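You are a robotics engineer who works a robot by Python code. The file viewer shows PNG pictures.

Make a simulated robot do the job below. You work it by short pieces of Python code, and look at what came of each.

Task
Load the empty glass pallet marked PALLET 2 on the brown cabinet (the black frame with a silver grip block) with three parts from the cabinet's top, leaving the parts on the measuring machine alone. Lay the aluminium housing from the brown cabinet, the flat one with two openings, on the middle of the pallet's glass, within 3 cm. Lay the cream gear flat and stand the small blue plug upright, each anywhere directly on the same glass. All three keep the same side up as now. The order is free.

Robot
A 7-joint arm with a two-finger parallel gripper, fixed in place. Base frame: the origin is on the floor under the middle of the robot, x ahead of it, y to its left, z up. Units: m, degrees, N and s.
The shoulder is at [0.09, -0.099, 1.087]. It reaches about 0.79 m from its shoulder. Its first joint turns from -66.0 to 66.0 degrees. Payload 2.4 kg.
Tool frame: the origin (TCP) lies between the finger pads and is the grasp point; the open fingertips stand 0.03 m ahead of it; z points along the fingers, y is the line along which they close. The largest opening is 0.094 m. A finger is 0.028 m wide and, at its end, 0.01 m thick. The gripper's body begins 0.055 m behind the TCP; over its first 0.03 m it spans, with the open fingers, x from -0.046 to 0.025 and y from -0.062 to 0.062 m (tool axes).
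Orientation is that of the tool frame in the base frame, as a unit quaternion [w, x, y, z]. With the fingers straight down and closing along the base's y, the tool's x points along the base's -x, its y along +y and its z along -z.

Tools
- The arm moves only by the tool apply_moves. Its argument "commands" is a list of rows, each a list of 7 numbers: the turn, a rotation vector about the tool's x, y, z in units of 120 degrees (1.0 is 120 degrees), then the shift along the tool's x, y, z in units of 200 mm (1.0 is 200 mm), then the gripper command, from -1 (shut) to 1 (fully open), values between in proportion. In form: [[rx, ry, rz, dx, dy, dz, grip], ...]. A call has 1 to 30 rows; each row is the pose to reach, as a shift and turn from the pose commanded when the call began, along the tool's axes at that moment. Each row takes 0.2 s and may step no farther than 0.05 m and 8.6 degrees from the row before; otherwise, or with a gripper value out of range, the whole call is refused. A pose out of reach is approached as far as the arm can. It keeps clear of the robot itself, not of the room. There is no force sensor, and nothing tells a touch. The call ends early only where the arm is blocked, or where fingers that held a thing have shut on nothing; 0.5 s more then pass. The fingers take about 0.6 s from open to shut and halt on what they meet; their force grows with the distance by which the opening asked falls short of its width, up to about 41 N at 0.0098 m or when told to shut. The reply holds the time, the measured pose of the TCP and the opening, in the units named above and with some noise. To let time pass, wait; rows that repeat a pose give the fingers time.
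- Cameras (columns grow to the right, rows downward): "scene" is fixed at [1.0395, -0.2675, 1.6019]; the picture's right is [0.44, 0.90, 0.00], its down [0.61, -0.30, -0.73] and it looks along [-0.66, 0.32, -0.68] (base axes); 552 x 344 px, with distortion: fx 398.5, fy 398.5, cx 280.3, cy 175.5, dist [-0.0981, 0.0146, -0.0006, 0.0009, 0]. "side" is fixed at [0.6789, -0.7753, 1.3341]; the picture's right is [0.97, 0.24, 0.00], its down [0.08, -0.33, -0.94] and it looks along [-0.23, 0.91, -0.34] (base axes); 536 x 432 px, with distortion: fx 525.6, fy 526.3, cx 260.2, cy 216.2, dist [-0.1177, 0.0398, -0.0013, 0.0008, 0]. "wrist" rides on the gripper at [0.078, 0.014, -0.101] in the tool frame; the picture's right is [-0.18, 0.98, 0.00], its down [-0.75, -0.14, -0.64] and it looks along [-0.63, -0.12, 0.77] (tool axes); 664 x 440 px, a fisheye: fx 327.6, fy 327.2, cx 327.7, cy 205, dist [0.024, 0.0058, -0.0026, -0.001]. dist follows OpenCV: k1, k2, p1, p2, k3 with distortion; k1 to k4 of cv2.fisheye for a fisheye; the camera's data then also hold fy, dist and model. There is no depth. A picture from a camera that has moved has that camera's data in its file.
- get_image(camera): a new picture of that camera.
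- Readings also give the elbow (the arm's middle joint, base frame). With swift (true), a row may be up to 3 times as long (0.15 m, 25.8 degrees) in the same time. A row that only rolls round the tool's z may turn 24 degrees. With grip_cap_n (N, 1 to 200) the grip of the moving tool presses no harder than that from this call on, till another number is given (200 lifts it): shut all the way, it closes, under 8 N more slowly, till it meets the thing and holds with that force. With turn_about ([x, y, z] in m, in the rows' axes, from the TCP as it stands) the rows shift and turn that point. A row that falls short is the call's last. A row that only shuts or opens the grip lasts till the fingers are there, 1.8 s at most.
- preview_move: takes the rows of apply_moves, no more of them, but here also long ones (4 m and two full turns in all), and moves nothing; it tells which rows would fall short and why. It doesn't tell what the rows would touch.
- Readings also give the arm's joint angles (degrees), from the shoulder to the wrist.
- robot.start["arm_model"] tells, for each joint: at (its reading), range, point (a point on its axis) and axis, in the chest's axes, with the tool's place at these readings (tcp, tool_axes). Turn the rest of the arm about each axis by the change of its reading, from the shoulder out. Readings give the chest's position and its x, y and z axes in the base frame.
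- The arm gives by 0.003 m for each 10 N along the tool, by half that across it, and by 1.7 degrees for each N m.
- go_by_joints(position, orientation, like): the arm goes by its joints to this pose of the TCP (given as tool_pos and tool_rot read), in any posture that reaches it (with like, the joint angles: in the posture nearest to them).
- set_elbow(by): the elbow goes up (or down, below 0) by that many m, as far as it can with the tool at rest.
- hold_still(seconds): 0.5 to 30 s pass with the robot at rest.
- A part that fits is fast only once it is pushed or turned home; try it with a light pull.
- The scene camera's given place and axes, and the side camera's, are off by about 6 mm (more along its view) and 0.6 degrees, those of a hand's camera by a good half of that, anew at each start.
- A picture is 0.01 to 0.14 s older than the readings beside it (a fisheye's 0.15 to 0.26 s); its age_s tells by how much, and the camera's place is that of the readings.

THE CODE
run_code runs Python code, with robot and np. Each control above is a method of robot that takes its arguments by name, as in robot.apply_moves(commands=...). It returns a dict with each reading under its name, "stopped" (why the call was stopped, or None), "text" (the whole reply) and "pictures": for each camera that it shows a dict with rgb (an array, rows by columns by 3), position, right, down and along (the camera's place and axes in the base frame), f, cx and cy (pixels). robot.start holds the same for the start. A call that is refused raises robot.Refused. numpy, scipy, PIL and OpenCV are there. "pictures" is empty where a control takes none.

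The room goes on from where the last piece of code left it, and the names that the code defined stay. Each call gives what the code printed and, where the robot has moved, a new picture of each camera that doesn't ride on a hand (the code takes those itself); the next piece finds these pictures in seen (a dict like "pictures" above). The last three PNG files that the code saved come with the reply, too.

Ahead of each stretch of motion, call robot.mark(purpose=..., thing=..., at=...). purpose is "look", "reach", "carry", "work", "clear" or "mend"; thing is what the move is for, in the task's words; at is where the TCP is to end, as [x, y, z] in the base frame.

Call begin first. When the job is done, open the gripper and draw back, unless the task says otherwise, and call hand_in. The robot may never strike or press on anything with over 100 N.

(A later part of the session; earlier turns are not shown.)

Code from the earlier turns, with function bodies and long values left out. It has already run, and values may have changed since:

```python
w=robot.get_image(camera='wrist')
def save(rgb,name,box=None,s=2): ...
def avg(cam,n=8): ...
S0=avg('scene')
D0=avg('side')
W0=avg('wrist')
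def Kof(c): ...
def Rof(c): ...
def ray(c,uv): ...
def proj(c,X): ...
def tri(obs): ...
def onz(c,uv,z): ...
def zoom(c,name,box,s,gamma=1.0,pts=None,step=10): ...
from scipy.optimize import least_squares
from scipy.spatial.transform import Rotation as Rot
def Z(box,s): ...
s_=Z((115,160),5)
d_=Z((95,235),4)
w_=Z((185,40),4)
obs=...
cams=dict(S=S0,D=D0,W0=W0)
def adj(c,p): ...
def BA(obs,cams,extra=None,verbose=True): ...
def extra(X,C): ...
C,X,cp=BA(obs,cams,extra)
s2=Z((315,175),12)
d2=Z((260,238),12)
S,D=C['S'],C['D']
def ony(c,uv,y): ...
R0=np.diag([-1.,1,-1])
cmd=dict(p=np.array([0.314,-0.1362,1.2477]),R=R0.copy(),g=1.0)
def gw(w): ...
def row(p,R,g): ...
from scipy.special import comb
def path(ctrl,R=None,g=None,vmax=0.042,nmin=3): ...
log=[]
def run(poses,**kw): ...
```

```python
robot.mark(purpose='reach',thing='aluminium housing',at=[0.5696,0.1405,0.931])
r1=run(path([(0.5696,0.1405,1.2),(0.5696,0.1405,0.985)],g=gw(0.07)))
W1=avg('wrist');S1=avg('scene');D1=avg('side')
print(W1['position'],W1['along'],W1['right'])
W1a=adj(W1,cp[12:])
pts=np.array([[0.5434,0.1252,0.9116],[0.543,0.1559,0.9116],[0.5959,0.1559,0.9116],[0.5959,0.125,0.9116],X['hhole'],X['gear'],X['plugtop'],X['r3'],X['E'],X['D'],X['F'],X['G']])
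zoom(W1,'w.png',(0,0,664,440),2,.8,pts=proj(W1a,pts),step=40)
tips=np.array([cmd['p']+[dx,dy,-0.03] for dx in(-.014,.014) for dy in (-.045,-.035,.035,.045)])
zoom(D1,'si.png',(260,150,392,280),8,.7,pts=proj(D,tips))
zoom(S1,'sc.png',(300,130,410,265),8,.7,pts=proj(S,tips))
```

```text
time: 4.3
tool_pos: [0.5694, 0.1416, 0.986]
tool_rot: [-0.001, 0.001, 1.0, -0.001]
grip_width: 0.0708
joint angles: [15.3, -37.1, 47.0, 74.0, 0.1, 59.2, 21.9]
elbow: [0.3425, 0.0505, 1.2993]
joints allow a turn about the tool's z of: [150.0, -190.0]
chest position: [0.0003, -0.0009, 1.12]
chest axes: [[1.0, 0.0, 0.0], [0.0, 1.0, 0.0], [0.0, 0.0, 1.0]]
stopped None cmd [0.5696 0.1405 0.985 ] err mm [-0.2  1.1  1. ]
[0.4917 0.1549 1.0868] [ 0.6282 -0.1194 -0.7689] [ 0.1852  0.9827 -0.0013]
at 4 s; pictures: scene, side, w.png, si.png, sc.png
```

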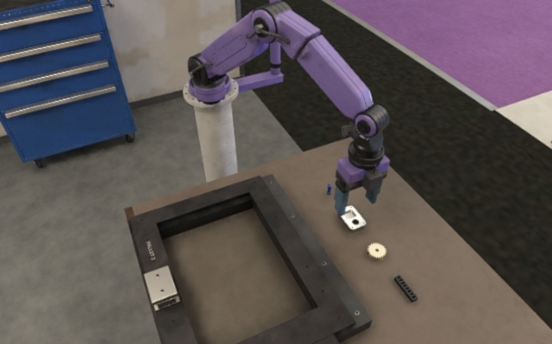

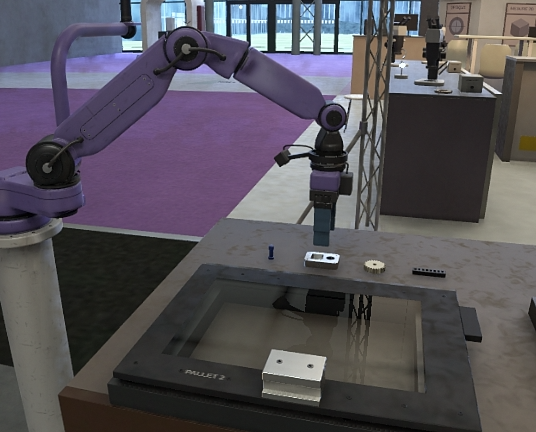

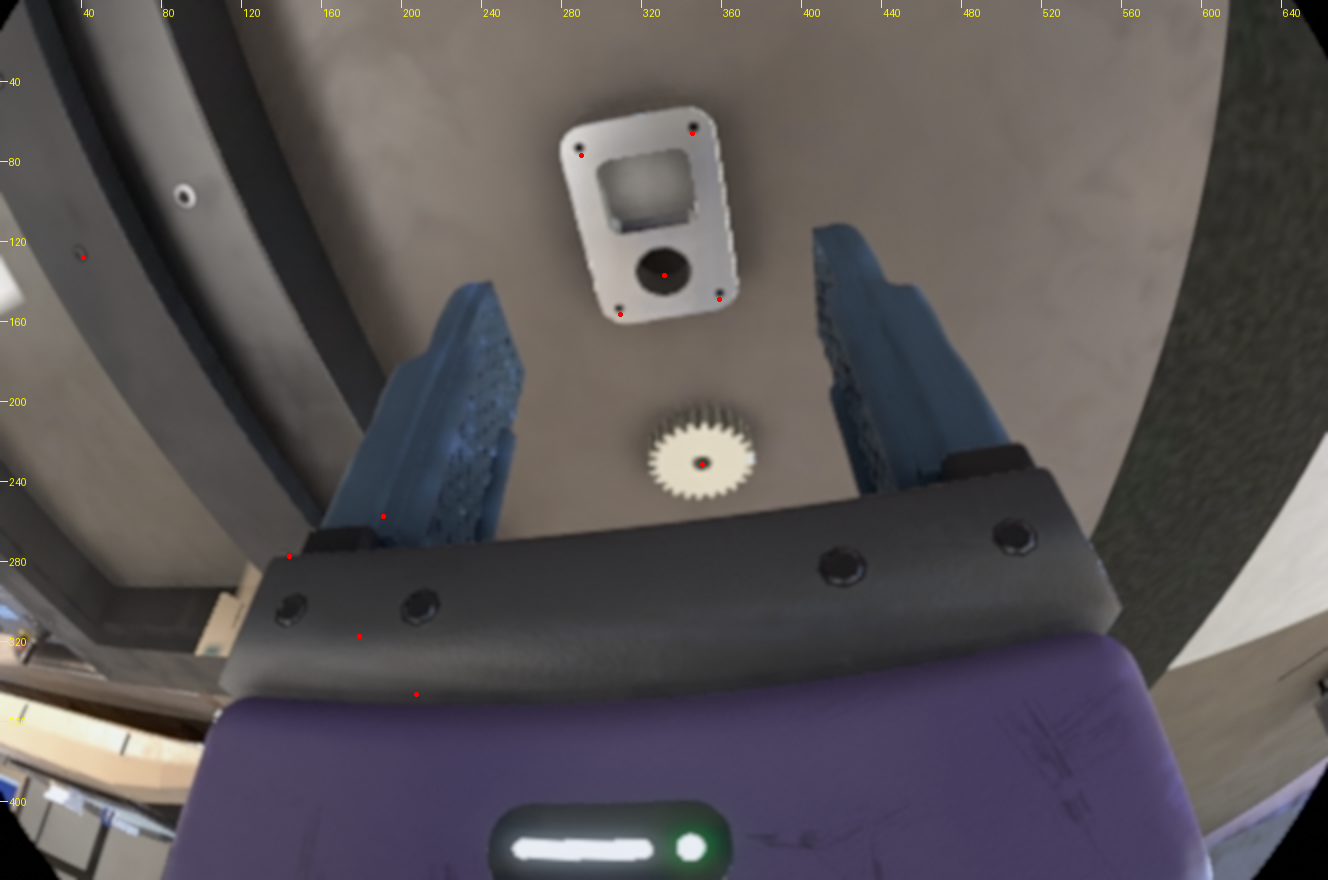

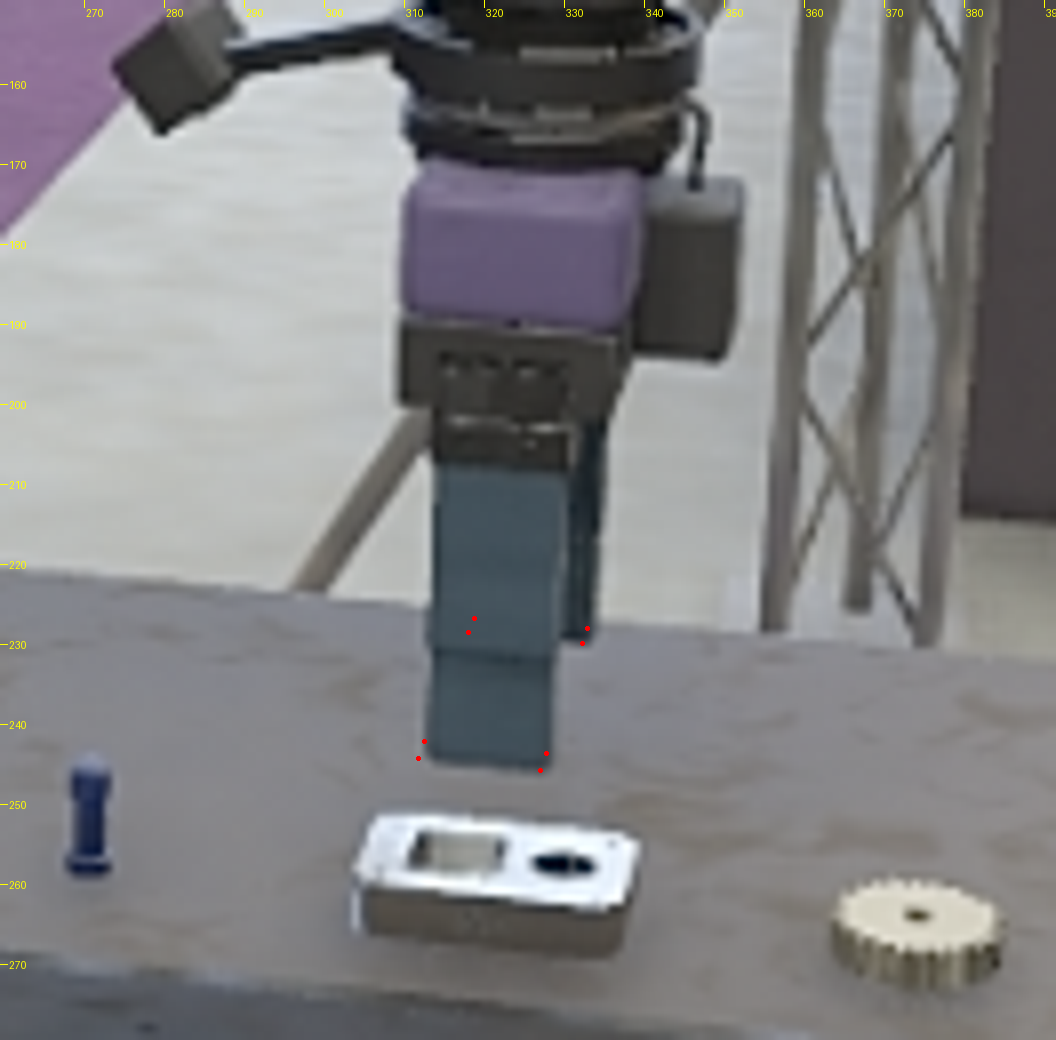

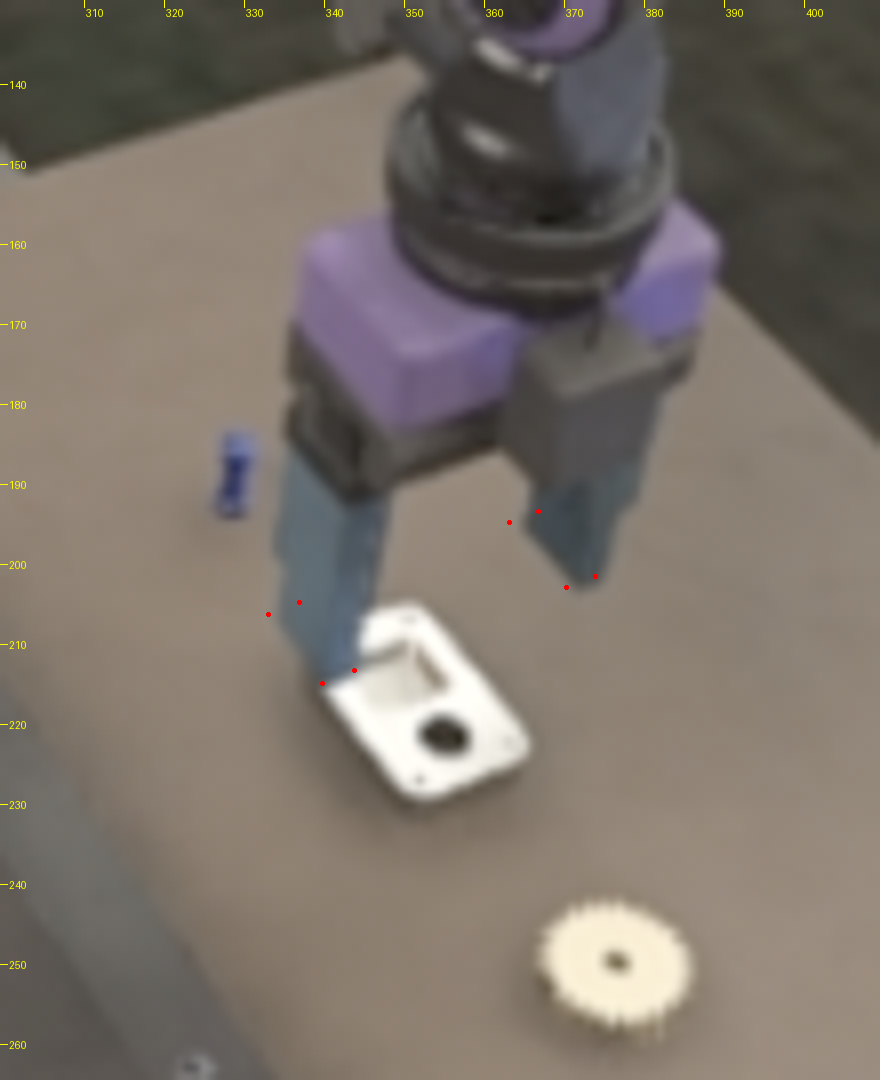

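```python
w1=Z((0,0),2)
cams['W1']=W1
obs['hhole']['W1']=w1(663.5,271);obs['gear']['W1']=w1(702,463);obs['D']['W1']=w1(80,253)
obs['r2']=dict(S=s_(887,280),W1=w1(184,196))
for n,a,b in [('h1',(301,441),(579,147.5)),('h2',(433,388),(693,127)),('h3',(586,574),(720,293)),('h4',(449,630),(619,308.5))]:
    obs[n]=dict(S=s2(*a),W1=w1(*b))
obs['h2']['W0']=w_(1343,450)
def extra2(X,C):
    z=np.array([X[k][2] for k in ['h1','h2','h3','h4','hhole']])
    return np.r_[extra(X,C),(z-z.mean())/0.0003]
C,X,cp=BA(obs,cams,extra2)
S,D=C['S'],C['D']
print('tips by wrist',onz(C['W1'],w1(490,282),0.9555),onz(C['W1'],w1(813,228),0.9555),onz(C['W1'],w1(523,375),0.9555),onz(C['W1'],w1(818,330),0.9555))
tips=np.array([cmd['p']+[dx,dy+.0005,-0.0295] for dx in(-.014,.014) for dy in (-.045,-.035,.035,.045)])
zoom(D1,'si.png',(290,200,360,280),12,.7,pts=proj(D,tips))
zoom(S1,'sc.png',(320,175,390,235),12,.7,pts=proj(S,tips))
zoom(W1,'w.png',(180,40,480,260),4,.8,pts=proj(C['W1'],tips),step=40)
```

```text
[-0.49 -0.99  0.25 -0.31 -0.05 -0.39 -0.35  0.63 -0.21 -0.11 -0.07 -0.15
  0.36  0.38  0.51 -0.37  0.69 -1.01]
A [ 0.3975 -0.2964  0.944 ] [2.2 2.1 2.3] {'S': [0.2, 0.1], 'D': [0.0, -0.0], 'W0': [-0.1, -0.1]}
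B [ 0.3973 -0.0272  0.9441] [2.2 2.1 2.3] {'S': [0.2, 0.2], 'D': [0.2, 0.1], 'W0': [-0.1, -0.3]}
C [ 0.4575 -0.027   0.9441] [2.2 2.  2.3] {'S': [0.2, 0.0], 'D': [0.1, 0.1], 'W0': [-0.2, -0.2]}
D [ 0.5175 -0.0269  0.9439] [2.1 2.1 2.3] {'S': [0.1, 0.3], 'D': [-0.2, -0.3], 'W1': [-0.1, 0.0]}
E [ 0.658  -0.0272  0.9439] [2.2 2.  2.3] {'S': [-0.2, -0.1], 'W0': [0.2, 0.2]}
F [ 0.7187 -0.0275  0.944 ] [2.1 2.1 2.3] {'S': [-0.1, 0.2], 'D': [-0.1, -0.2]}
G [ 0.7782 -0.0266  0.944 ] [2.1 2.1 2.3] {'S': [0.1, 0.0], 'D': [-0.1, 0.1]}
b1 [ 0.5781 -0.2962  0.9795] [2.1 2.  2.3] {'S': [-0.0, -0.0], 'D': [-0.0, 0.0], 'W0': [0.1, 0.0]}
b2 [ 0.613  -0.2965  0.9796] [2.1 2.  2.3] {'S': [-0.1, -0.1], 'D': [-0.0, 0.1], 'W0': [0.2, 0.1]}
H [ 0.6579 -0.2964  0.944 ] [2.1 2.1 2.3] {'S': [-0.1, 0.0], 'D': [0.0, -0.1]}
i1 [ 0.4199 -0.268   0.9431] [2.2 2.1 2.3] {'S': [-0.1, -0.1], 'D': [-0.0, 0.1], 'W0': [0.1, 0.0]}
i2 [ 0.42   -0.05    0.9438] [2.2 2.  2.4] {'S': [-0.0, 0.0], 'D': [-0.1, 0.0], 'W0': [0.0, 0.0]}
i3 [ 0.7431 -0.0505  0.944 ] [2.1 2.1 2.4] {'S': [-0.0, -0.2], 'D': [0.1, 0.1]}
plugtop [0.4671 0.1398 0.9258] [2.2 2.1 2.5] {'S': [0.0, 0.1], 'D': [-0.1, -0.0], 'W0': [0.0, 0.1]}
hhole [0.583  0.1407 0.9124] [2.1 1.9 2.4] {'S': [0.0, 0.1], 'D': [-0.1, 0.1], 'W1': [0.0, -0.0]}
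gear [0.6674 0.1407 0.9085] [2.2 1.9 2.4] {'S': [0.1, -0.1], 'D': [0.1, -0.0], 'W1': [-0.0, -0.1]}
r1 [0.3971 0.0126 0.9294] [2.2 2.1 2.6] {'S': [-0.3, 0.2], 'W0': [0.2, 0.0]}
r3 [0.657  0.0146 0.9273] [2.2 2.  2.5] {'S': [0.3, -0.2], 'W0': [-0.3, -0.0]}
r2 [0.5174 0.012  0.9301] [2.1 2.1 2.4] {'S': [-0.3, -0.2], 'W1': [0.1, 0.0]}
h1 [0.5411 0.1251 0.9124] [2.1 1.9 2.4] {'S': [-0.1, -0.1], 'W1': [0.0, 0.0]}
h2 [0.541  0.1561 0.9124] [2.1 1.9 2.4] {'S': [0.2, 0.0], 'W1': [-0.0, -0.0], 'W0': [-0.1, 0.1]}
h3 [0.5934 0.1563 0.9124] [2.2 1.9 2.4] {'S': [0.1, -0.1], 'W1': [-0.0, 0.0]}
h4 [0.5934 0.125  0.9124] [2.2 1.9 2.4] {'S': [-0.1, -0.1], 'W1': [0.0, 0.0]}
tips by wrist [0.55576045 0.10485752 0.9555    ] [0.55548747 0.17838841 0.9555    ] [0.5829153  0.10456388 0.9555    ] [0.58249147 0.17825119 0.9555    ]
at 4 s; pictures: si.png, sc.png, w.png
```

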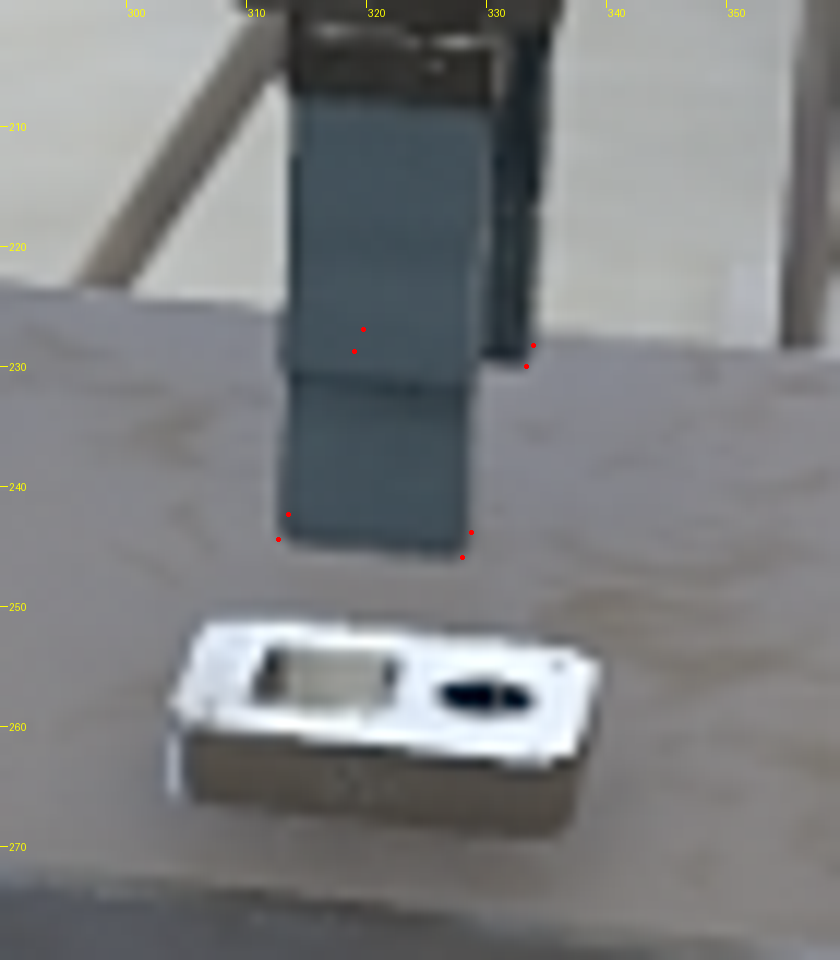

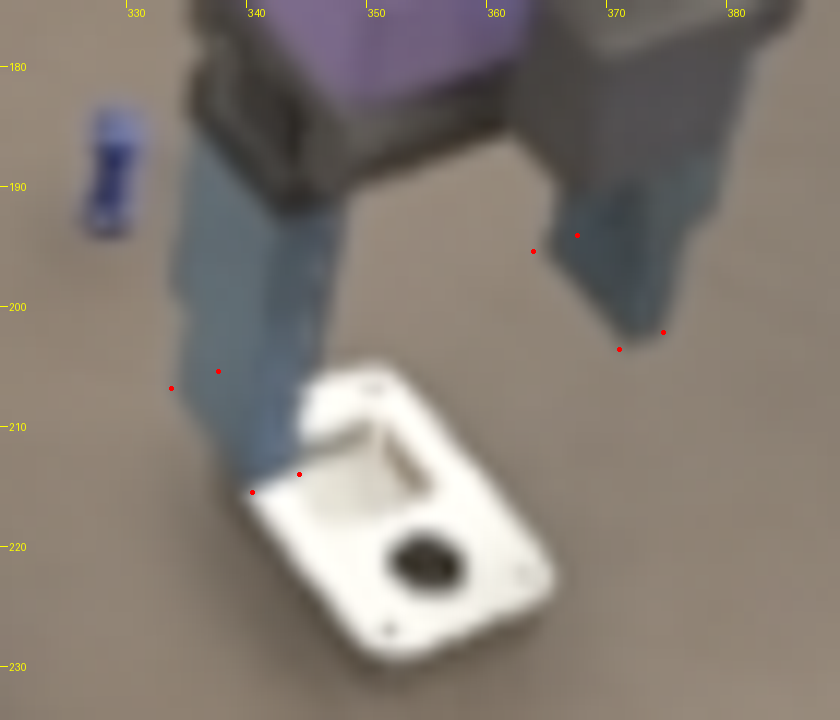

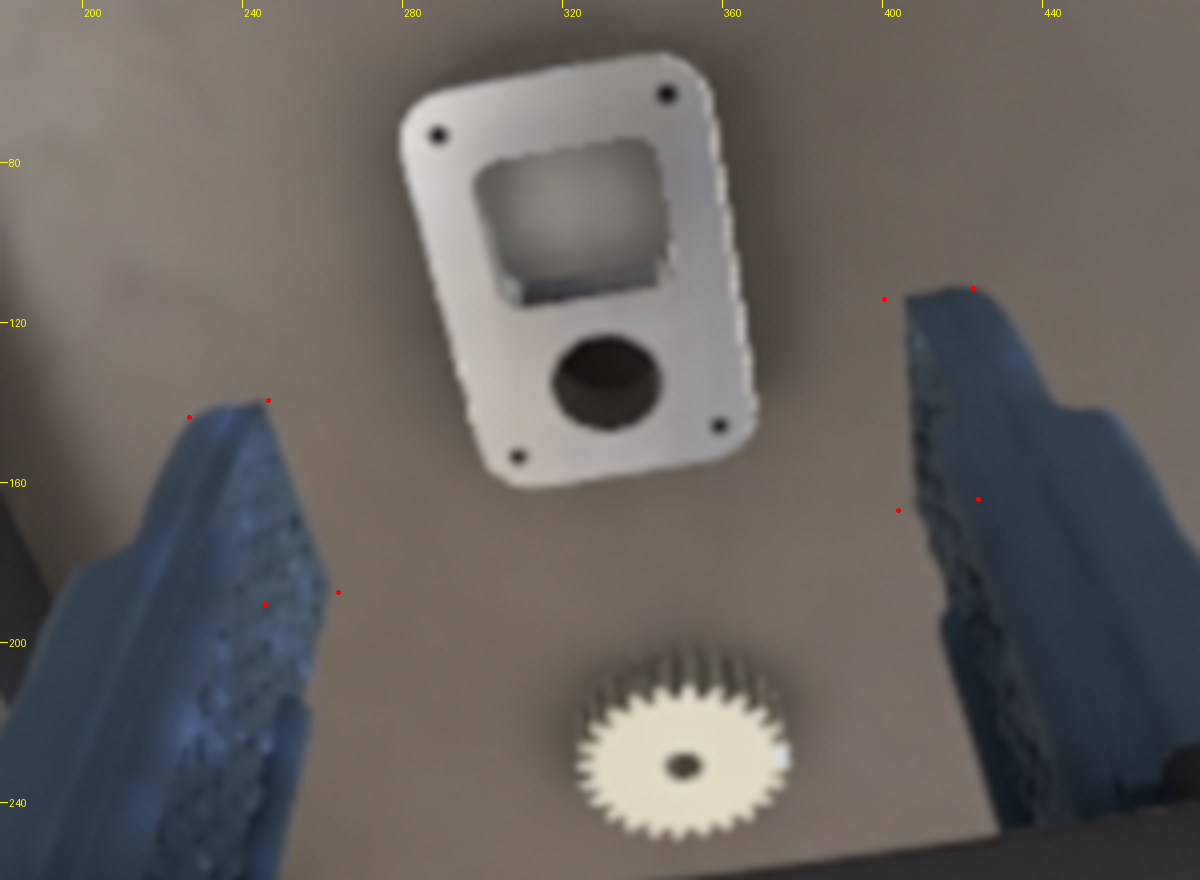

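```python
robot.mark(purpose='reach',thing='aluminium housing',at=[0.5675,0.1398,0.931])
r=run(path([(0.5675,0.1398,0.96),(0.5675,0.1398,0.931)],nmin=5))
r=run([(cmd['p'],cmd['R'],-1)],grip_cap_n=20)
W2=avg('wrist',4);S2=avg('scene',4);D2=avg('side',4)
zoom(D2,'si.png',(290,215,360,280),12,.7)
zoom(W2,'w.png',(180,40,480,260),4,.8,step=40)
```

```text
time: 5.7
tool_pos: [0.5689, 0.1389, 0.9319]
tool_rot: [-0.002, 0.001, 1.0, -0.001]
grip_width: 0.0708
joint angles: [15.5, -37.3, 52.4, 76.3, 0.1, 51.6, 21.9]
elbow: [0.3566, 0.0548, 1.2773]
joints allow a turn about the tool's z of: [150.0, -190.0]
chest position: [0.0003, -0.0009, 1.12]
chest axes: [[1.0, 0.0, 0.0], [0.0, 1.0, 0.0], [0.0, 0.0, 1.0]]
stopped None cmd [0.5675 0.1398 0.931 ] err mm [ 1.4 -0.9  0.9]
time: 7.5
tool_pos: [0.5673, 0.1415, 0.9323]
tool_rot: [-0.001, 0.001, 1.0, -0.002]
grip_width: 0.0414
joint angles: [15.4, -37.3, 52.3, 76.3, 0.0, 51.7, 21.9]
elbow: [0.3566, 0.0548, 1.2773]
joints allow a turn about the tool's z of: [150.0, -190.0]
chest position: [0.0003, -0.0009, 1.12]
chest axes: [[1.0, 0.0, 0.0], [0.0, 1.0, 0.0], [0.0, 0.0, 1.0]]
stopped None cmd [0.5675 0.1398 0.931 ] err mm [-0.2  1.7  1.3]
at 8 s; pictures: scene, side, si.png, w.png
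```

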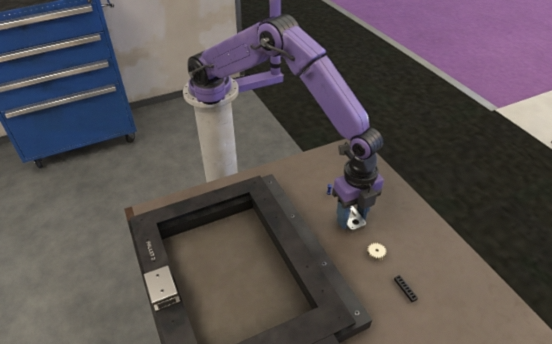

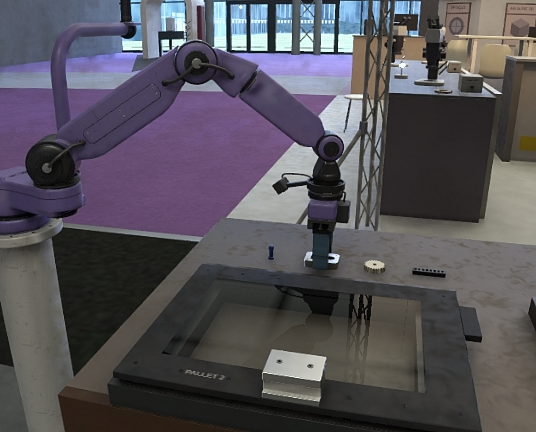

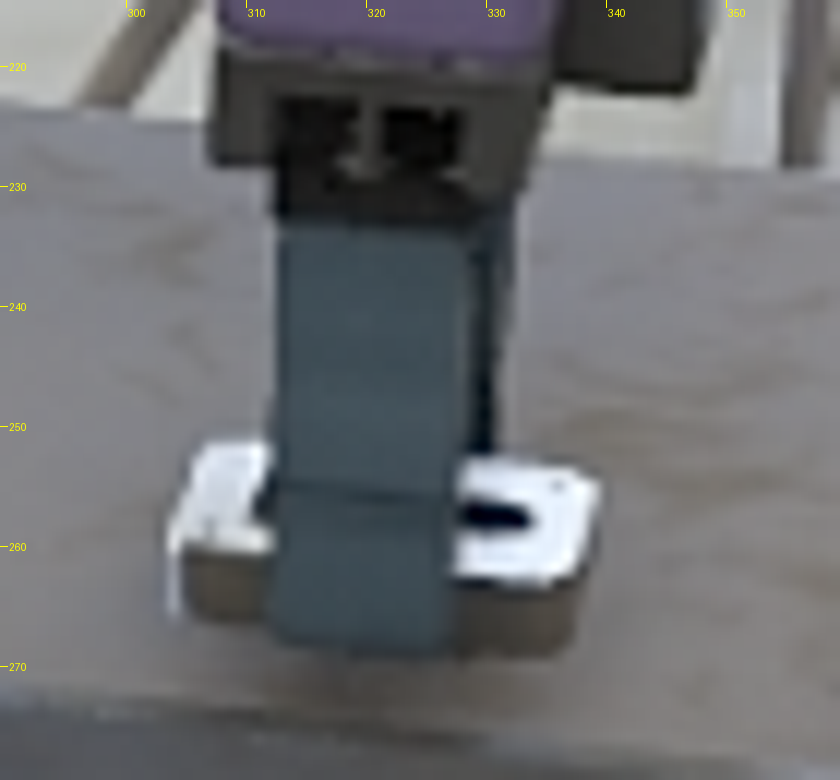

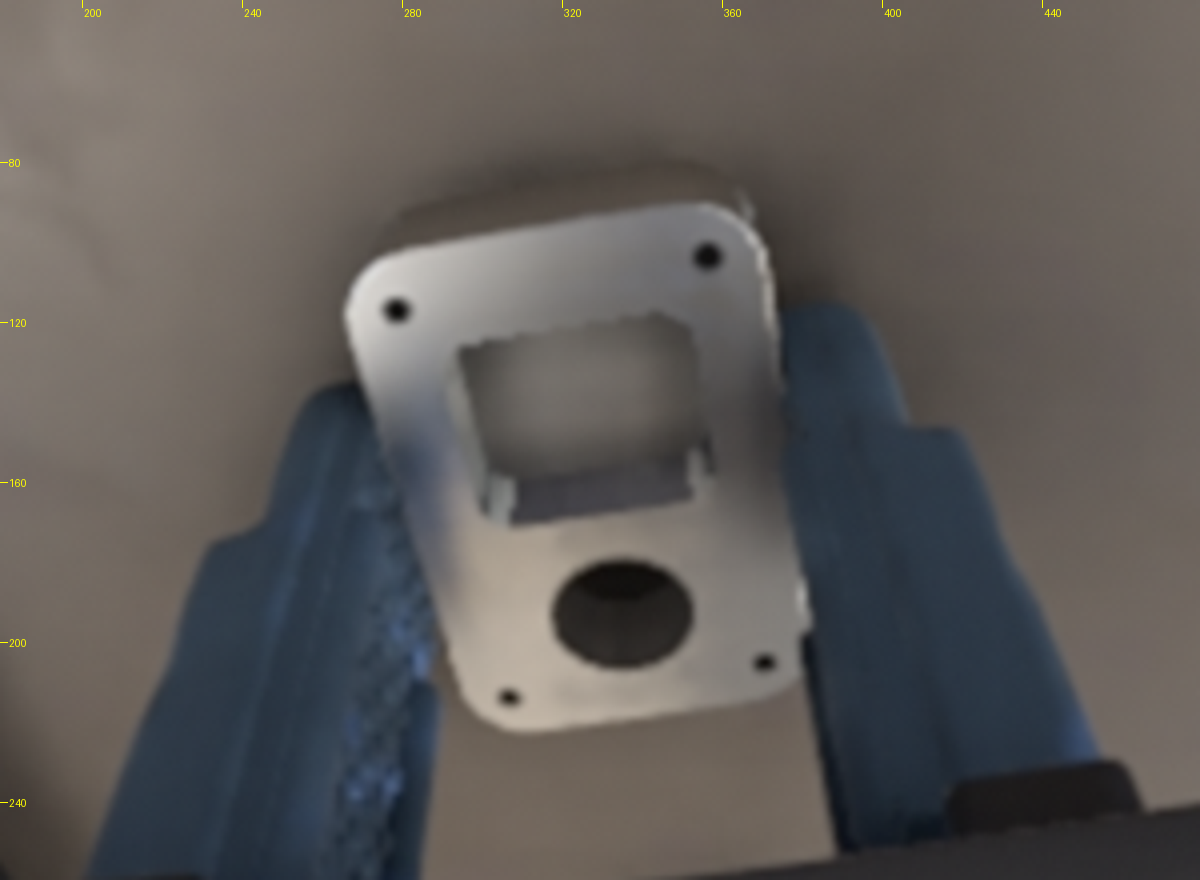

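```python
robot.mark(purpose='carry',thing='aluminium housing',at=[0.5815,-0.1595,0.976])
r=run(path([(0.5675,0.1398,1.07),(0.5815,-0.1595,1.06),(0.5815,-0.1595,0.986)],vmax=0.04))
W3=avg('wrist',4);S3=avg('scene',4);D3=avg('side',8)
zoom(D3,'si.png',(265,290,345,360),12,.9)
zoom(W3,'w.png',(180,40,480,260),4,.8,step=40)
```

```text
time: 10.9
tool_pos: [0.5831, -0.1598, 0.9872]
tool_rot: [0.002, 0.0, 1.0, -0.001]
grip_width: 0.0414
joint angles: [35.3, -25.4, 47.7, 72.5, -0.1, 59.6, -9.8]
elbow: [0.3393, -0.1157, 1.2987]
joints allow a turn about the tool's z of: [190.0, -160.0]
chest position: [0.0003, -0.0009, 1.12]
chest axes: [[1.0, 0.0, 0.0], [0.0, 1.0, 0.0], [0.0, 0.0, 1.0]]
stopped None cmd [ 0.5815 -0.1595  0.986 ] err mm [ 1.6 -0.3  1.2]
at 11 s; pictures: scene, side, si.png, w.png
```

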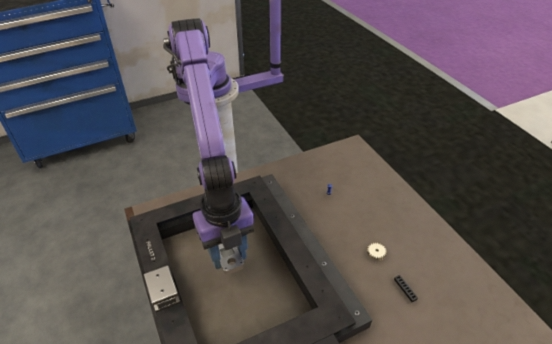

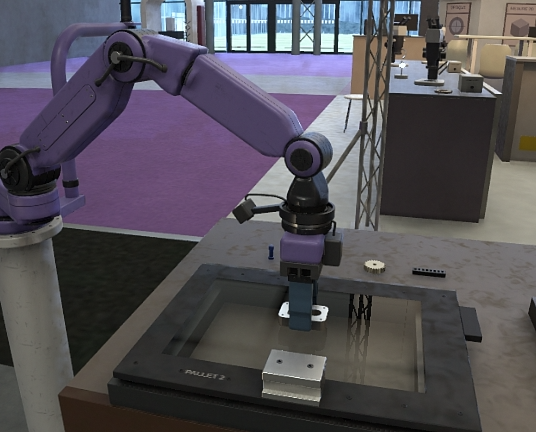

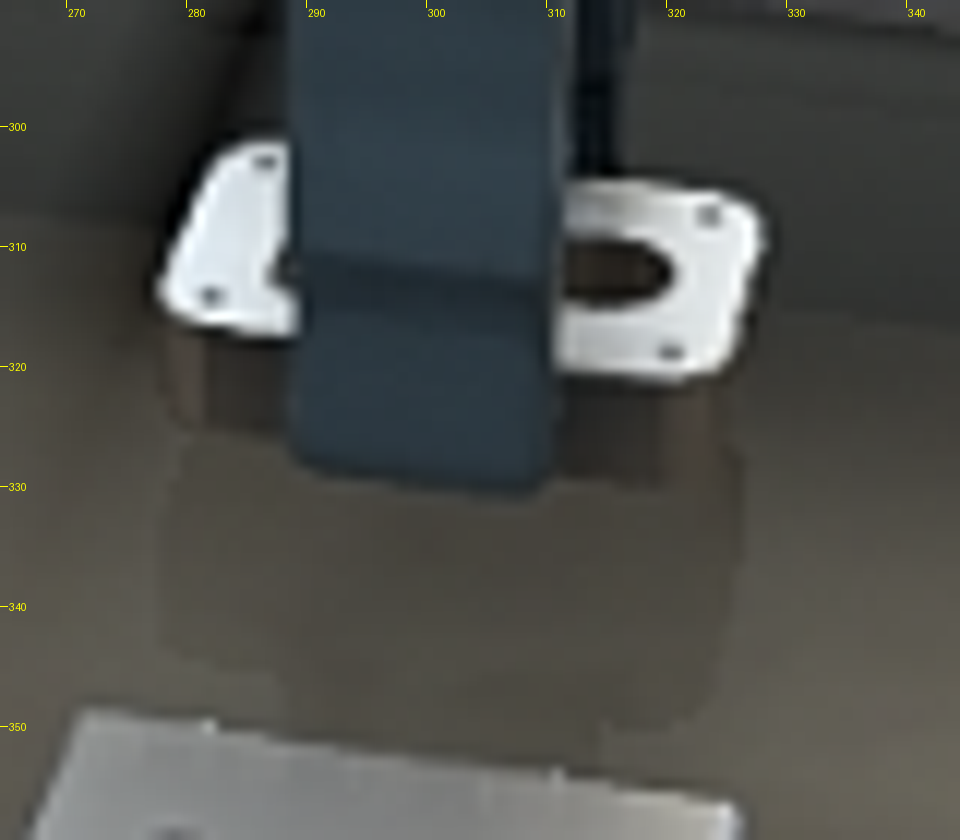

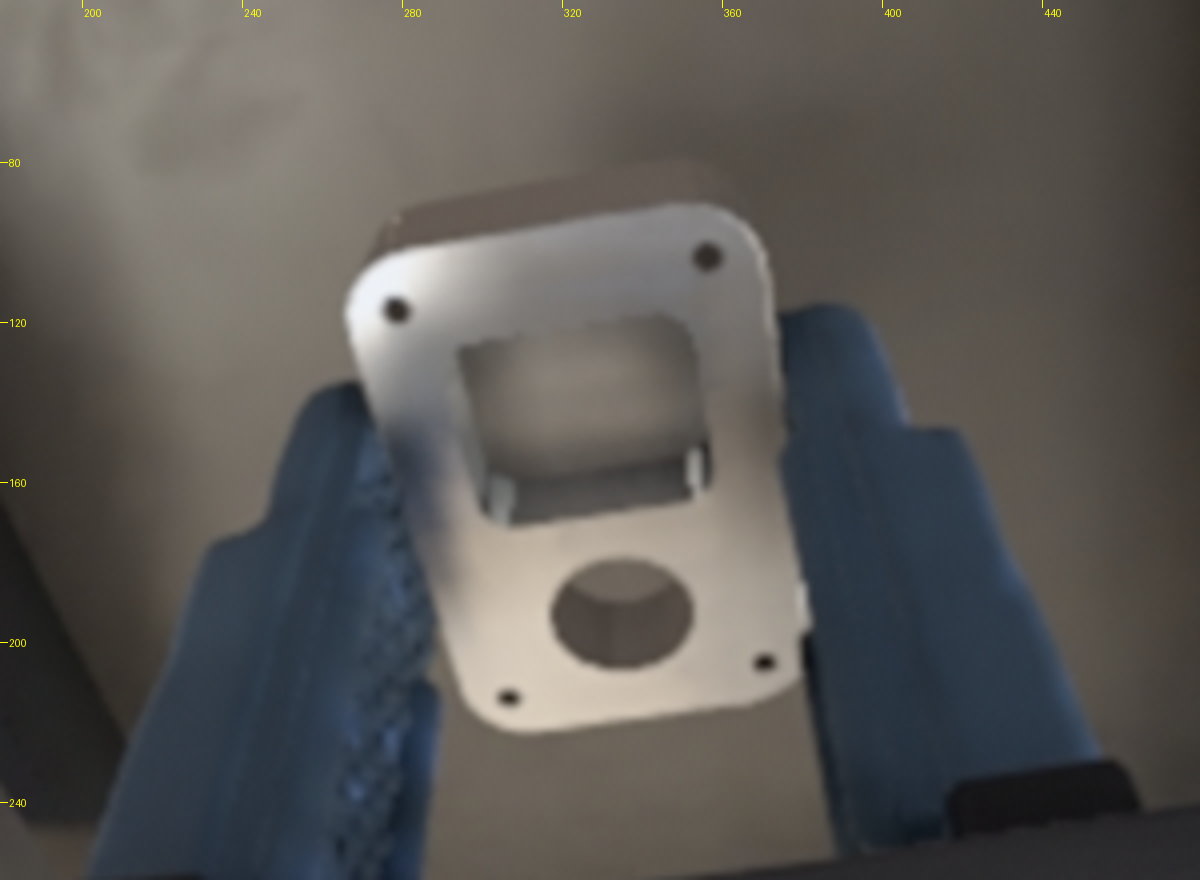

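```python
d3=Z((265,290),12)
ztop=0.9124+0.055
H=[onz(D,d3(*p),ztop) for p in [(211,295),(264,161),(708,215),(671,352)]];print(np.round(H,4),np.mean(H,0))
for y in (-0.181,):
    a=ony(D,d3(650,379),y);b=ony(D,d3(640,487),y);c=ony(D,d3(630,731),y);print(a,b,c,(a[2]+c[2])/2)
    a=ony(D,d3(240,332),y);b=ony(D,d3(235,435),y);c=ony(D,d3(232,668),y);print(a,b,c,(a[2]+c[2])/2)
E=dict(D3);E['rgb']=(D3['rgb']-45)*5
zoom(E,'si.png',(265,290,345,360),12,1)
```

```text
[[ 0.5563 -0.1761  0.9674]
 [ 0.556  -0.1451  0.9674]
 [ 0.6079 -0.1451  0.9674]
 [ 0.608  -0.1758  0.9674]] [ 0.58207793 -0.1605261   0.9674    ]
[ 0.60649145 -0.181       0.96681121] [ 0.60599444 -0.181       0.95291434] [ 0.60627818 -0.181       0.92086212] 0.9438366638275931
[ 0.56069756 -0.181       0.96612257] [ 0.56037904 -0.181       0.95275785] [ 0.56060986 -0.181       0.92187941] 0.9440009930145492
at 11 s; pictures: si.png
```

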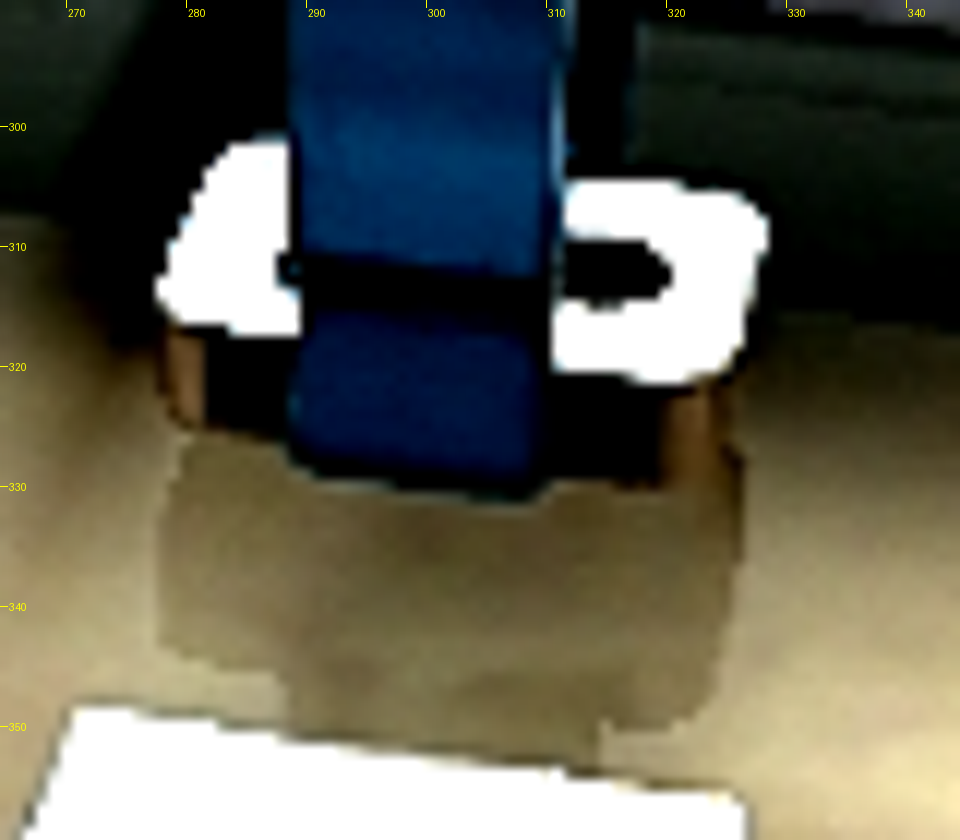

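```python
r=run(path([(0.5815,-0.1595,0.9765)],nmin=3))
robot.mark(purpose='clear',thing='aluminium housing',at=[0.5815,-0.1595,0.9765])
r=run([(cmd['p'],cmd['R'],gw(0.066))])
assert r['grip_width']>0.06
robot.mark(purpose='reach',thing='cream gear',at=[0.6674,0.1399,0.930])
pp=path([(0.5815,-0.1595,1.04),(0.5815,-0.1595,1.05),(0.6674,0.1399,1.06),(0.6674,0.1399,1.02),(0.6674,0.1399,0.958)])
print(np.round([q[0] for q in pp],3))
r=run(pp)
W4=avg('wrist',4);S4=avg('scene',4);D4=avg('side',4)
W4a=adj(W4,cp[12:])
zoom(W4,'w.png',(180,40,480,260),4,.8,step=40,pts=proj(W4a,X['gear']))
zoom(D4,'si.png',(340,215,410,280),12,.7)
```

```text
time: 11.8
tool_pos: [0.5821, -0.1604, 0.9782]
tool_rot: [0.001, 0.0, 1.0, -0.001]
grip_width: 0.0414
joint angles: [35.3, -25.5, 48.6, 72.9, -0.1, 58.4, -9.8]
elbow: [0.3419, -0.1228, 1.2951]
joints allow a turn about the tool's z of: [190.0, -160.0]
chest position: [0.0003, -0.0009, 1.12]
chest axes: [[1.0, 0.0, 0.0], [0.0, 1.0, 0.0], [0.0, 0.0, 1.0]]
stopped None cmd [ 0.5815 -0.1595  0.9765] err mm [ 0.6 -0.9  1.7]
time: 12.6
tool_pos: [0.5818, -0.1613, 0.9763]
tool_rot: [0.001, 0.0, 1.0, -0.001]
grip_width: 0.0657
joint angles: [35.3, -25.4, 48.7, 72.9, -0.1, 58.3, -9.8]
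elbow: [0.3412, -0.1157, 1.2896]
joints allow a turn about the tool's z of: [190.0, -160.0]
chest position: [0.0003, -0.0009, 1.12]
chest axes: [[1.0, 0.0, 0.0], [0.0, 1.0, 0.0], [0.0, 0.0, 1.0]]
stopped None cmd [ 0.5815 -0.1595  0.9765] err mm [ 0.3 -1.8 -0.2]
[[ 0.582 -0.159  0.982]
 [ 0.582 -0.159  0.996]
 [ 0.584 -0.15   1.015]
 [ 0.591 -0.127  1.029]
 [ 0.6   -0.097  1.037]
 [ 0.61  -0.062  1.041]
 [ 0.62  -0.025  1.042]
 [ 0.631  0.013  1.041]
 [ 0.641  0.05   1.036]
 [ 0.651  0.084  1.029]
 [ 0.66   0.113  1.016]
 [ 0.665  0.133  0.998]
 [ 0.667  0.139  0.977]
 [ 0.667  0.14   0.963]
 [ 0.667  0.14   0.958]]
time: 16.1
tool_pos: [0.668, 0.1395, 0.9581]
tool_rot: [0.001, 0.0, 1.0, -0.001]
grip_width: 0.0657
joint angles: [2.9, -18.3, 71.5, 30.7, -0.1, 77.7, 15.5]
elbow: [0.4083, 0.0659, 1.1875]
joints allow a turn about the tool's z of: [160.0, -190.0]
chest position: [0.0003, -0.0009, 1.12]
chest axes: [[1.0, 0.0, 0.0], [0.0, 1.0, 0.0], [0.0, 0.0, 1.0]]
stopped None cmd [0.6674 0.1399 0.958 ] err mm [ 0.6 -0.4  0.1]
at 16 s; pictures: scene, side, w.png, si.png
```

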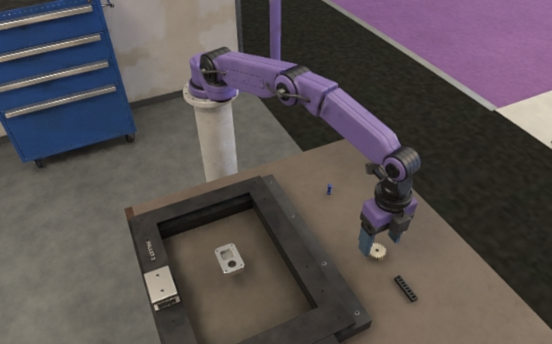

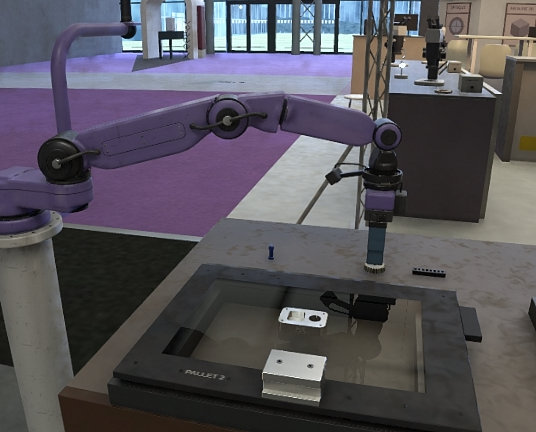

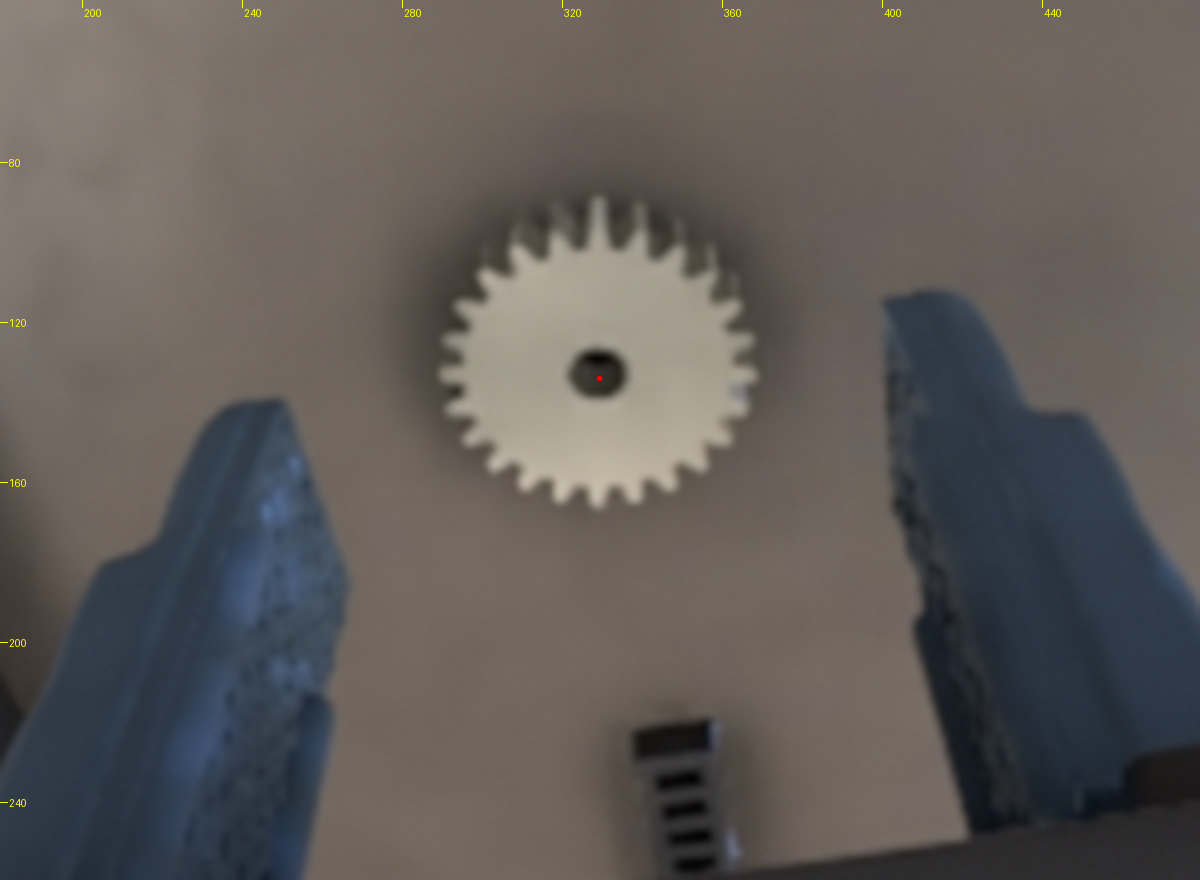

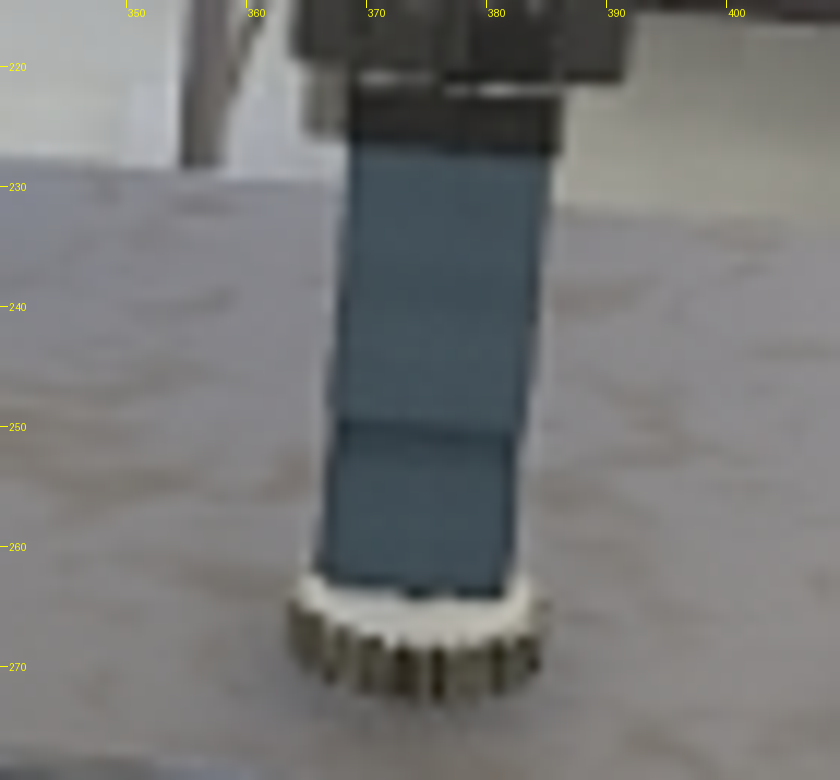

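```python
r=run(path([(0.667,0.1399,0.9302)],nmin=4))
r=run([(cmd['p'],cmd['R'],-1)],grip_cap_n=14)
W5=avg('wrist',4);D5=avg('side',4)
zoom(W5,'w.png',(180,40,480,260),3,.8,step=40)
zoom(D5,'si.png',(340,215,410,280),10,.7)
```

```text
time: 17.4
tool_pos: [0.666, 0.1416, 0.9307]
tool_rot: [0.001, 0.0, 1.0, -0.001]
grip_width: 0.0657
joint angles: [3.1, -18.7, 73.7, 32.0, -0.1, 74.2, 15.6]
elbow: [0.4086, 0.07, 1.1751]
joints allow a turn about the tool's z of: [160.0, -190.0]
chest position: [0.0003, -0.0009, 1.12]
chest axes: [[1.0, 0.0, 0.0], [0.0, 1.0, 0.0], [0.0, 0.0, 1.0]]
stopped None cmd [0.667  0.1399 0.9302] err mm [-1.   1.7  0.5]
time: 19.7
tool_pos: [0.6659, 0.1416, 0.9306]
tool_rot: [0.001, 0.0, 1.0, -0.001]
grip_width: 0.0395
joint angles: [3.2, -18.7, 73.7, 32.0, -0.1, 74.2, 15.6]
elbow: [0.4086, 0.07, 1.1751]
joints allow a turn about the tool's z of: [160.0, -190.0]
chest position: [0.0003, -0.0009, 1.12]
chest axes: [[1.0, 0.0, 0.0], [0.0, 1.0, 0.0], [0.0, 0.0, 1.0]]
stopped None cmd [0.667  0.1399 0.9302] err mm [-1.1  1.7  0.4]
at 20 s; pictures: scene, side, w.png, si.png
```

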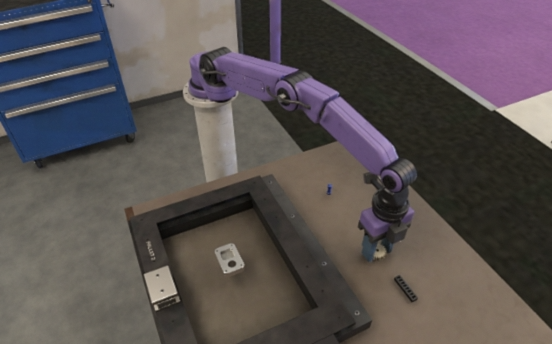

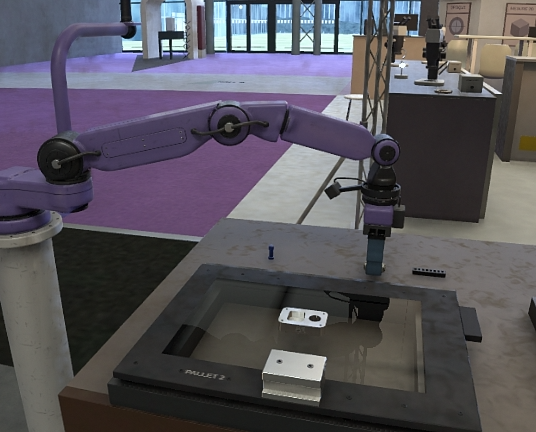

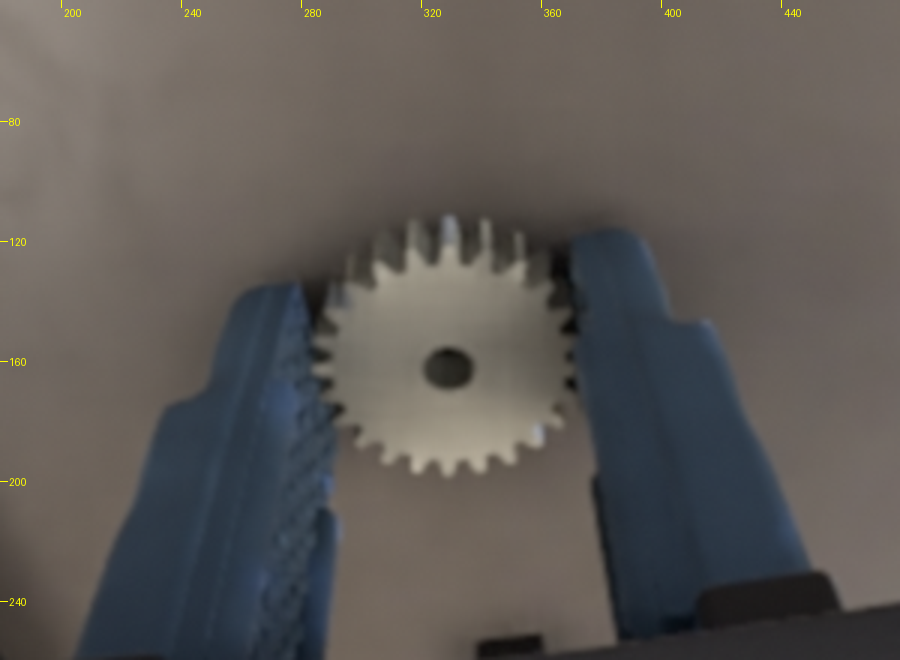

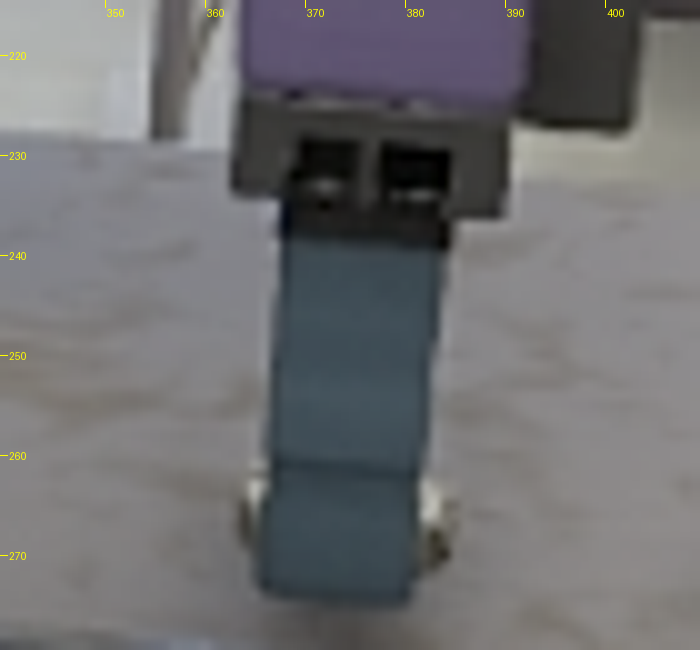

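```python
G=(0.672,-0.118)
robot.mark(purpose='carry',thing='cream gear',at=[*G,0.9757])
pp=path([(0.667,0.1399,1.06),(*G,1.05),(*G,1.02),(*G,0.9757)],vmax=0.036)
print(np.round([q[0] for q in pp],3))
r=run(pp)
W6=avg('wrist',4);D6=avg('side',6)
zoom(W6,'w.png',(180,40,480,260),3,.8,step=40)
zoom(D6,'si.png',(330,290,400,350),12,.8)
print(W5['position'],W6['position'])
```

```text
[[ 0.667  0.14   0.935]
 [ 0.667  0.138  0.947]
 [ 0.667  0.132  0.964]
 [ 0.667  0.118  0.984]
 [ 0.668  0.096  1.002]
 [ 0.668  0.068  1.016]
 [ 0.669  0.036  1.026]
 [ 0.67   0.003  1.032]
 [ 0.67  -0.031  1.033]
 [ 0.671 -0.062  1.03 ]
 [ 0.671 -0.09   1.023]
 [ 0.672 -0.11   1.009]
 [ 0.672 -0.117  0.992]
 [ 0.672 -0.118  0.98 ]
 [ 0.672 -0.118  0.976]]
time: 23.2
tool_pos: [0.6714, -0.1178, 0.9768]
tool_rot: [0.001, 0.0, 1.0, -0.001]
grip_width: 0.0394
joint angles: [19.6, -12.0, 68.8, 32.6, -0.1, 78.5, -7.6]
elbow: [0.4074, -0.0795, 1.202]
joints allow a turn about the tool's z of: [180.0, -160.0]
chest position: [0.0003, -0.0009, 1.12]
chest axes: [[1.0, 0.0, 0.0], [0.0, 1.0, 0.0], [0.0, 0.0, 1.0]]
stopped None cmd [ 0.672  -0.118   0.9757] err mm [-0.6  0.2  1.1]
[0.5877 0.1551 1.0316] [ 0.5928 -0.1045  1.0761]
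at 23 s; pictures: scene, side, w.png, si.png
```

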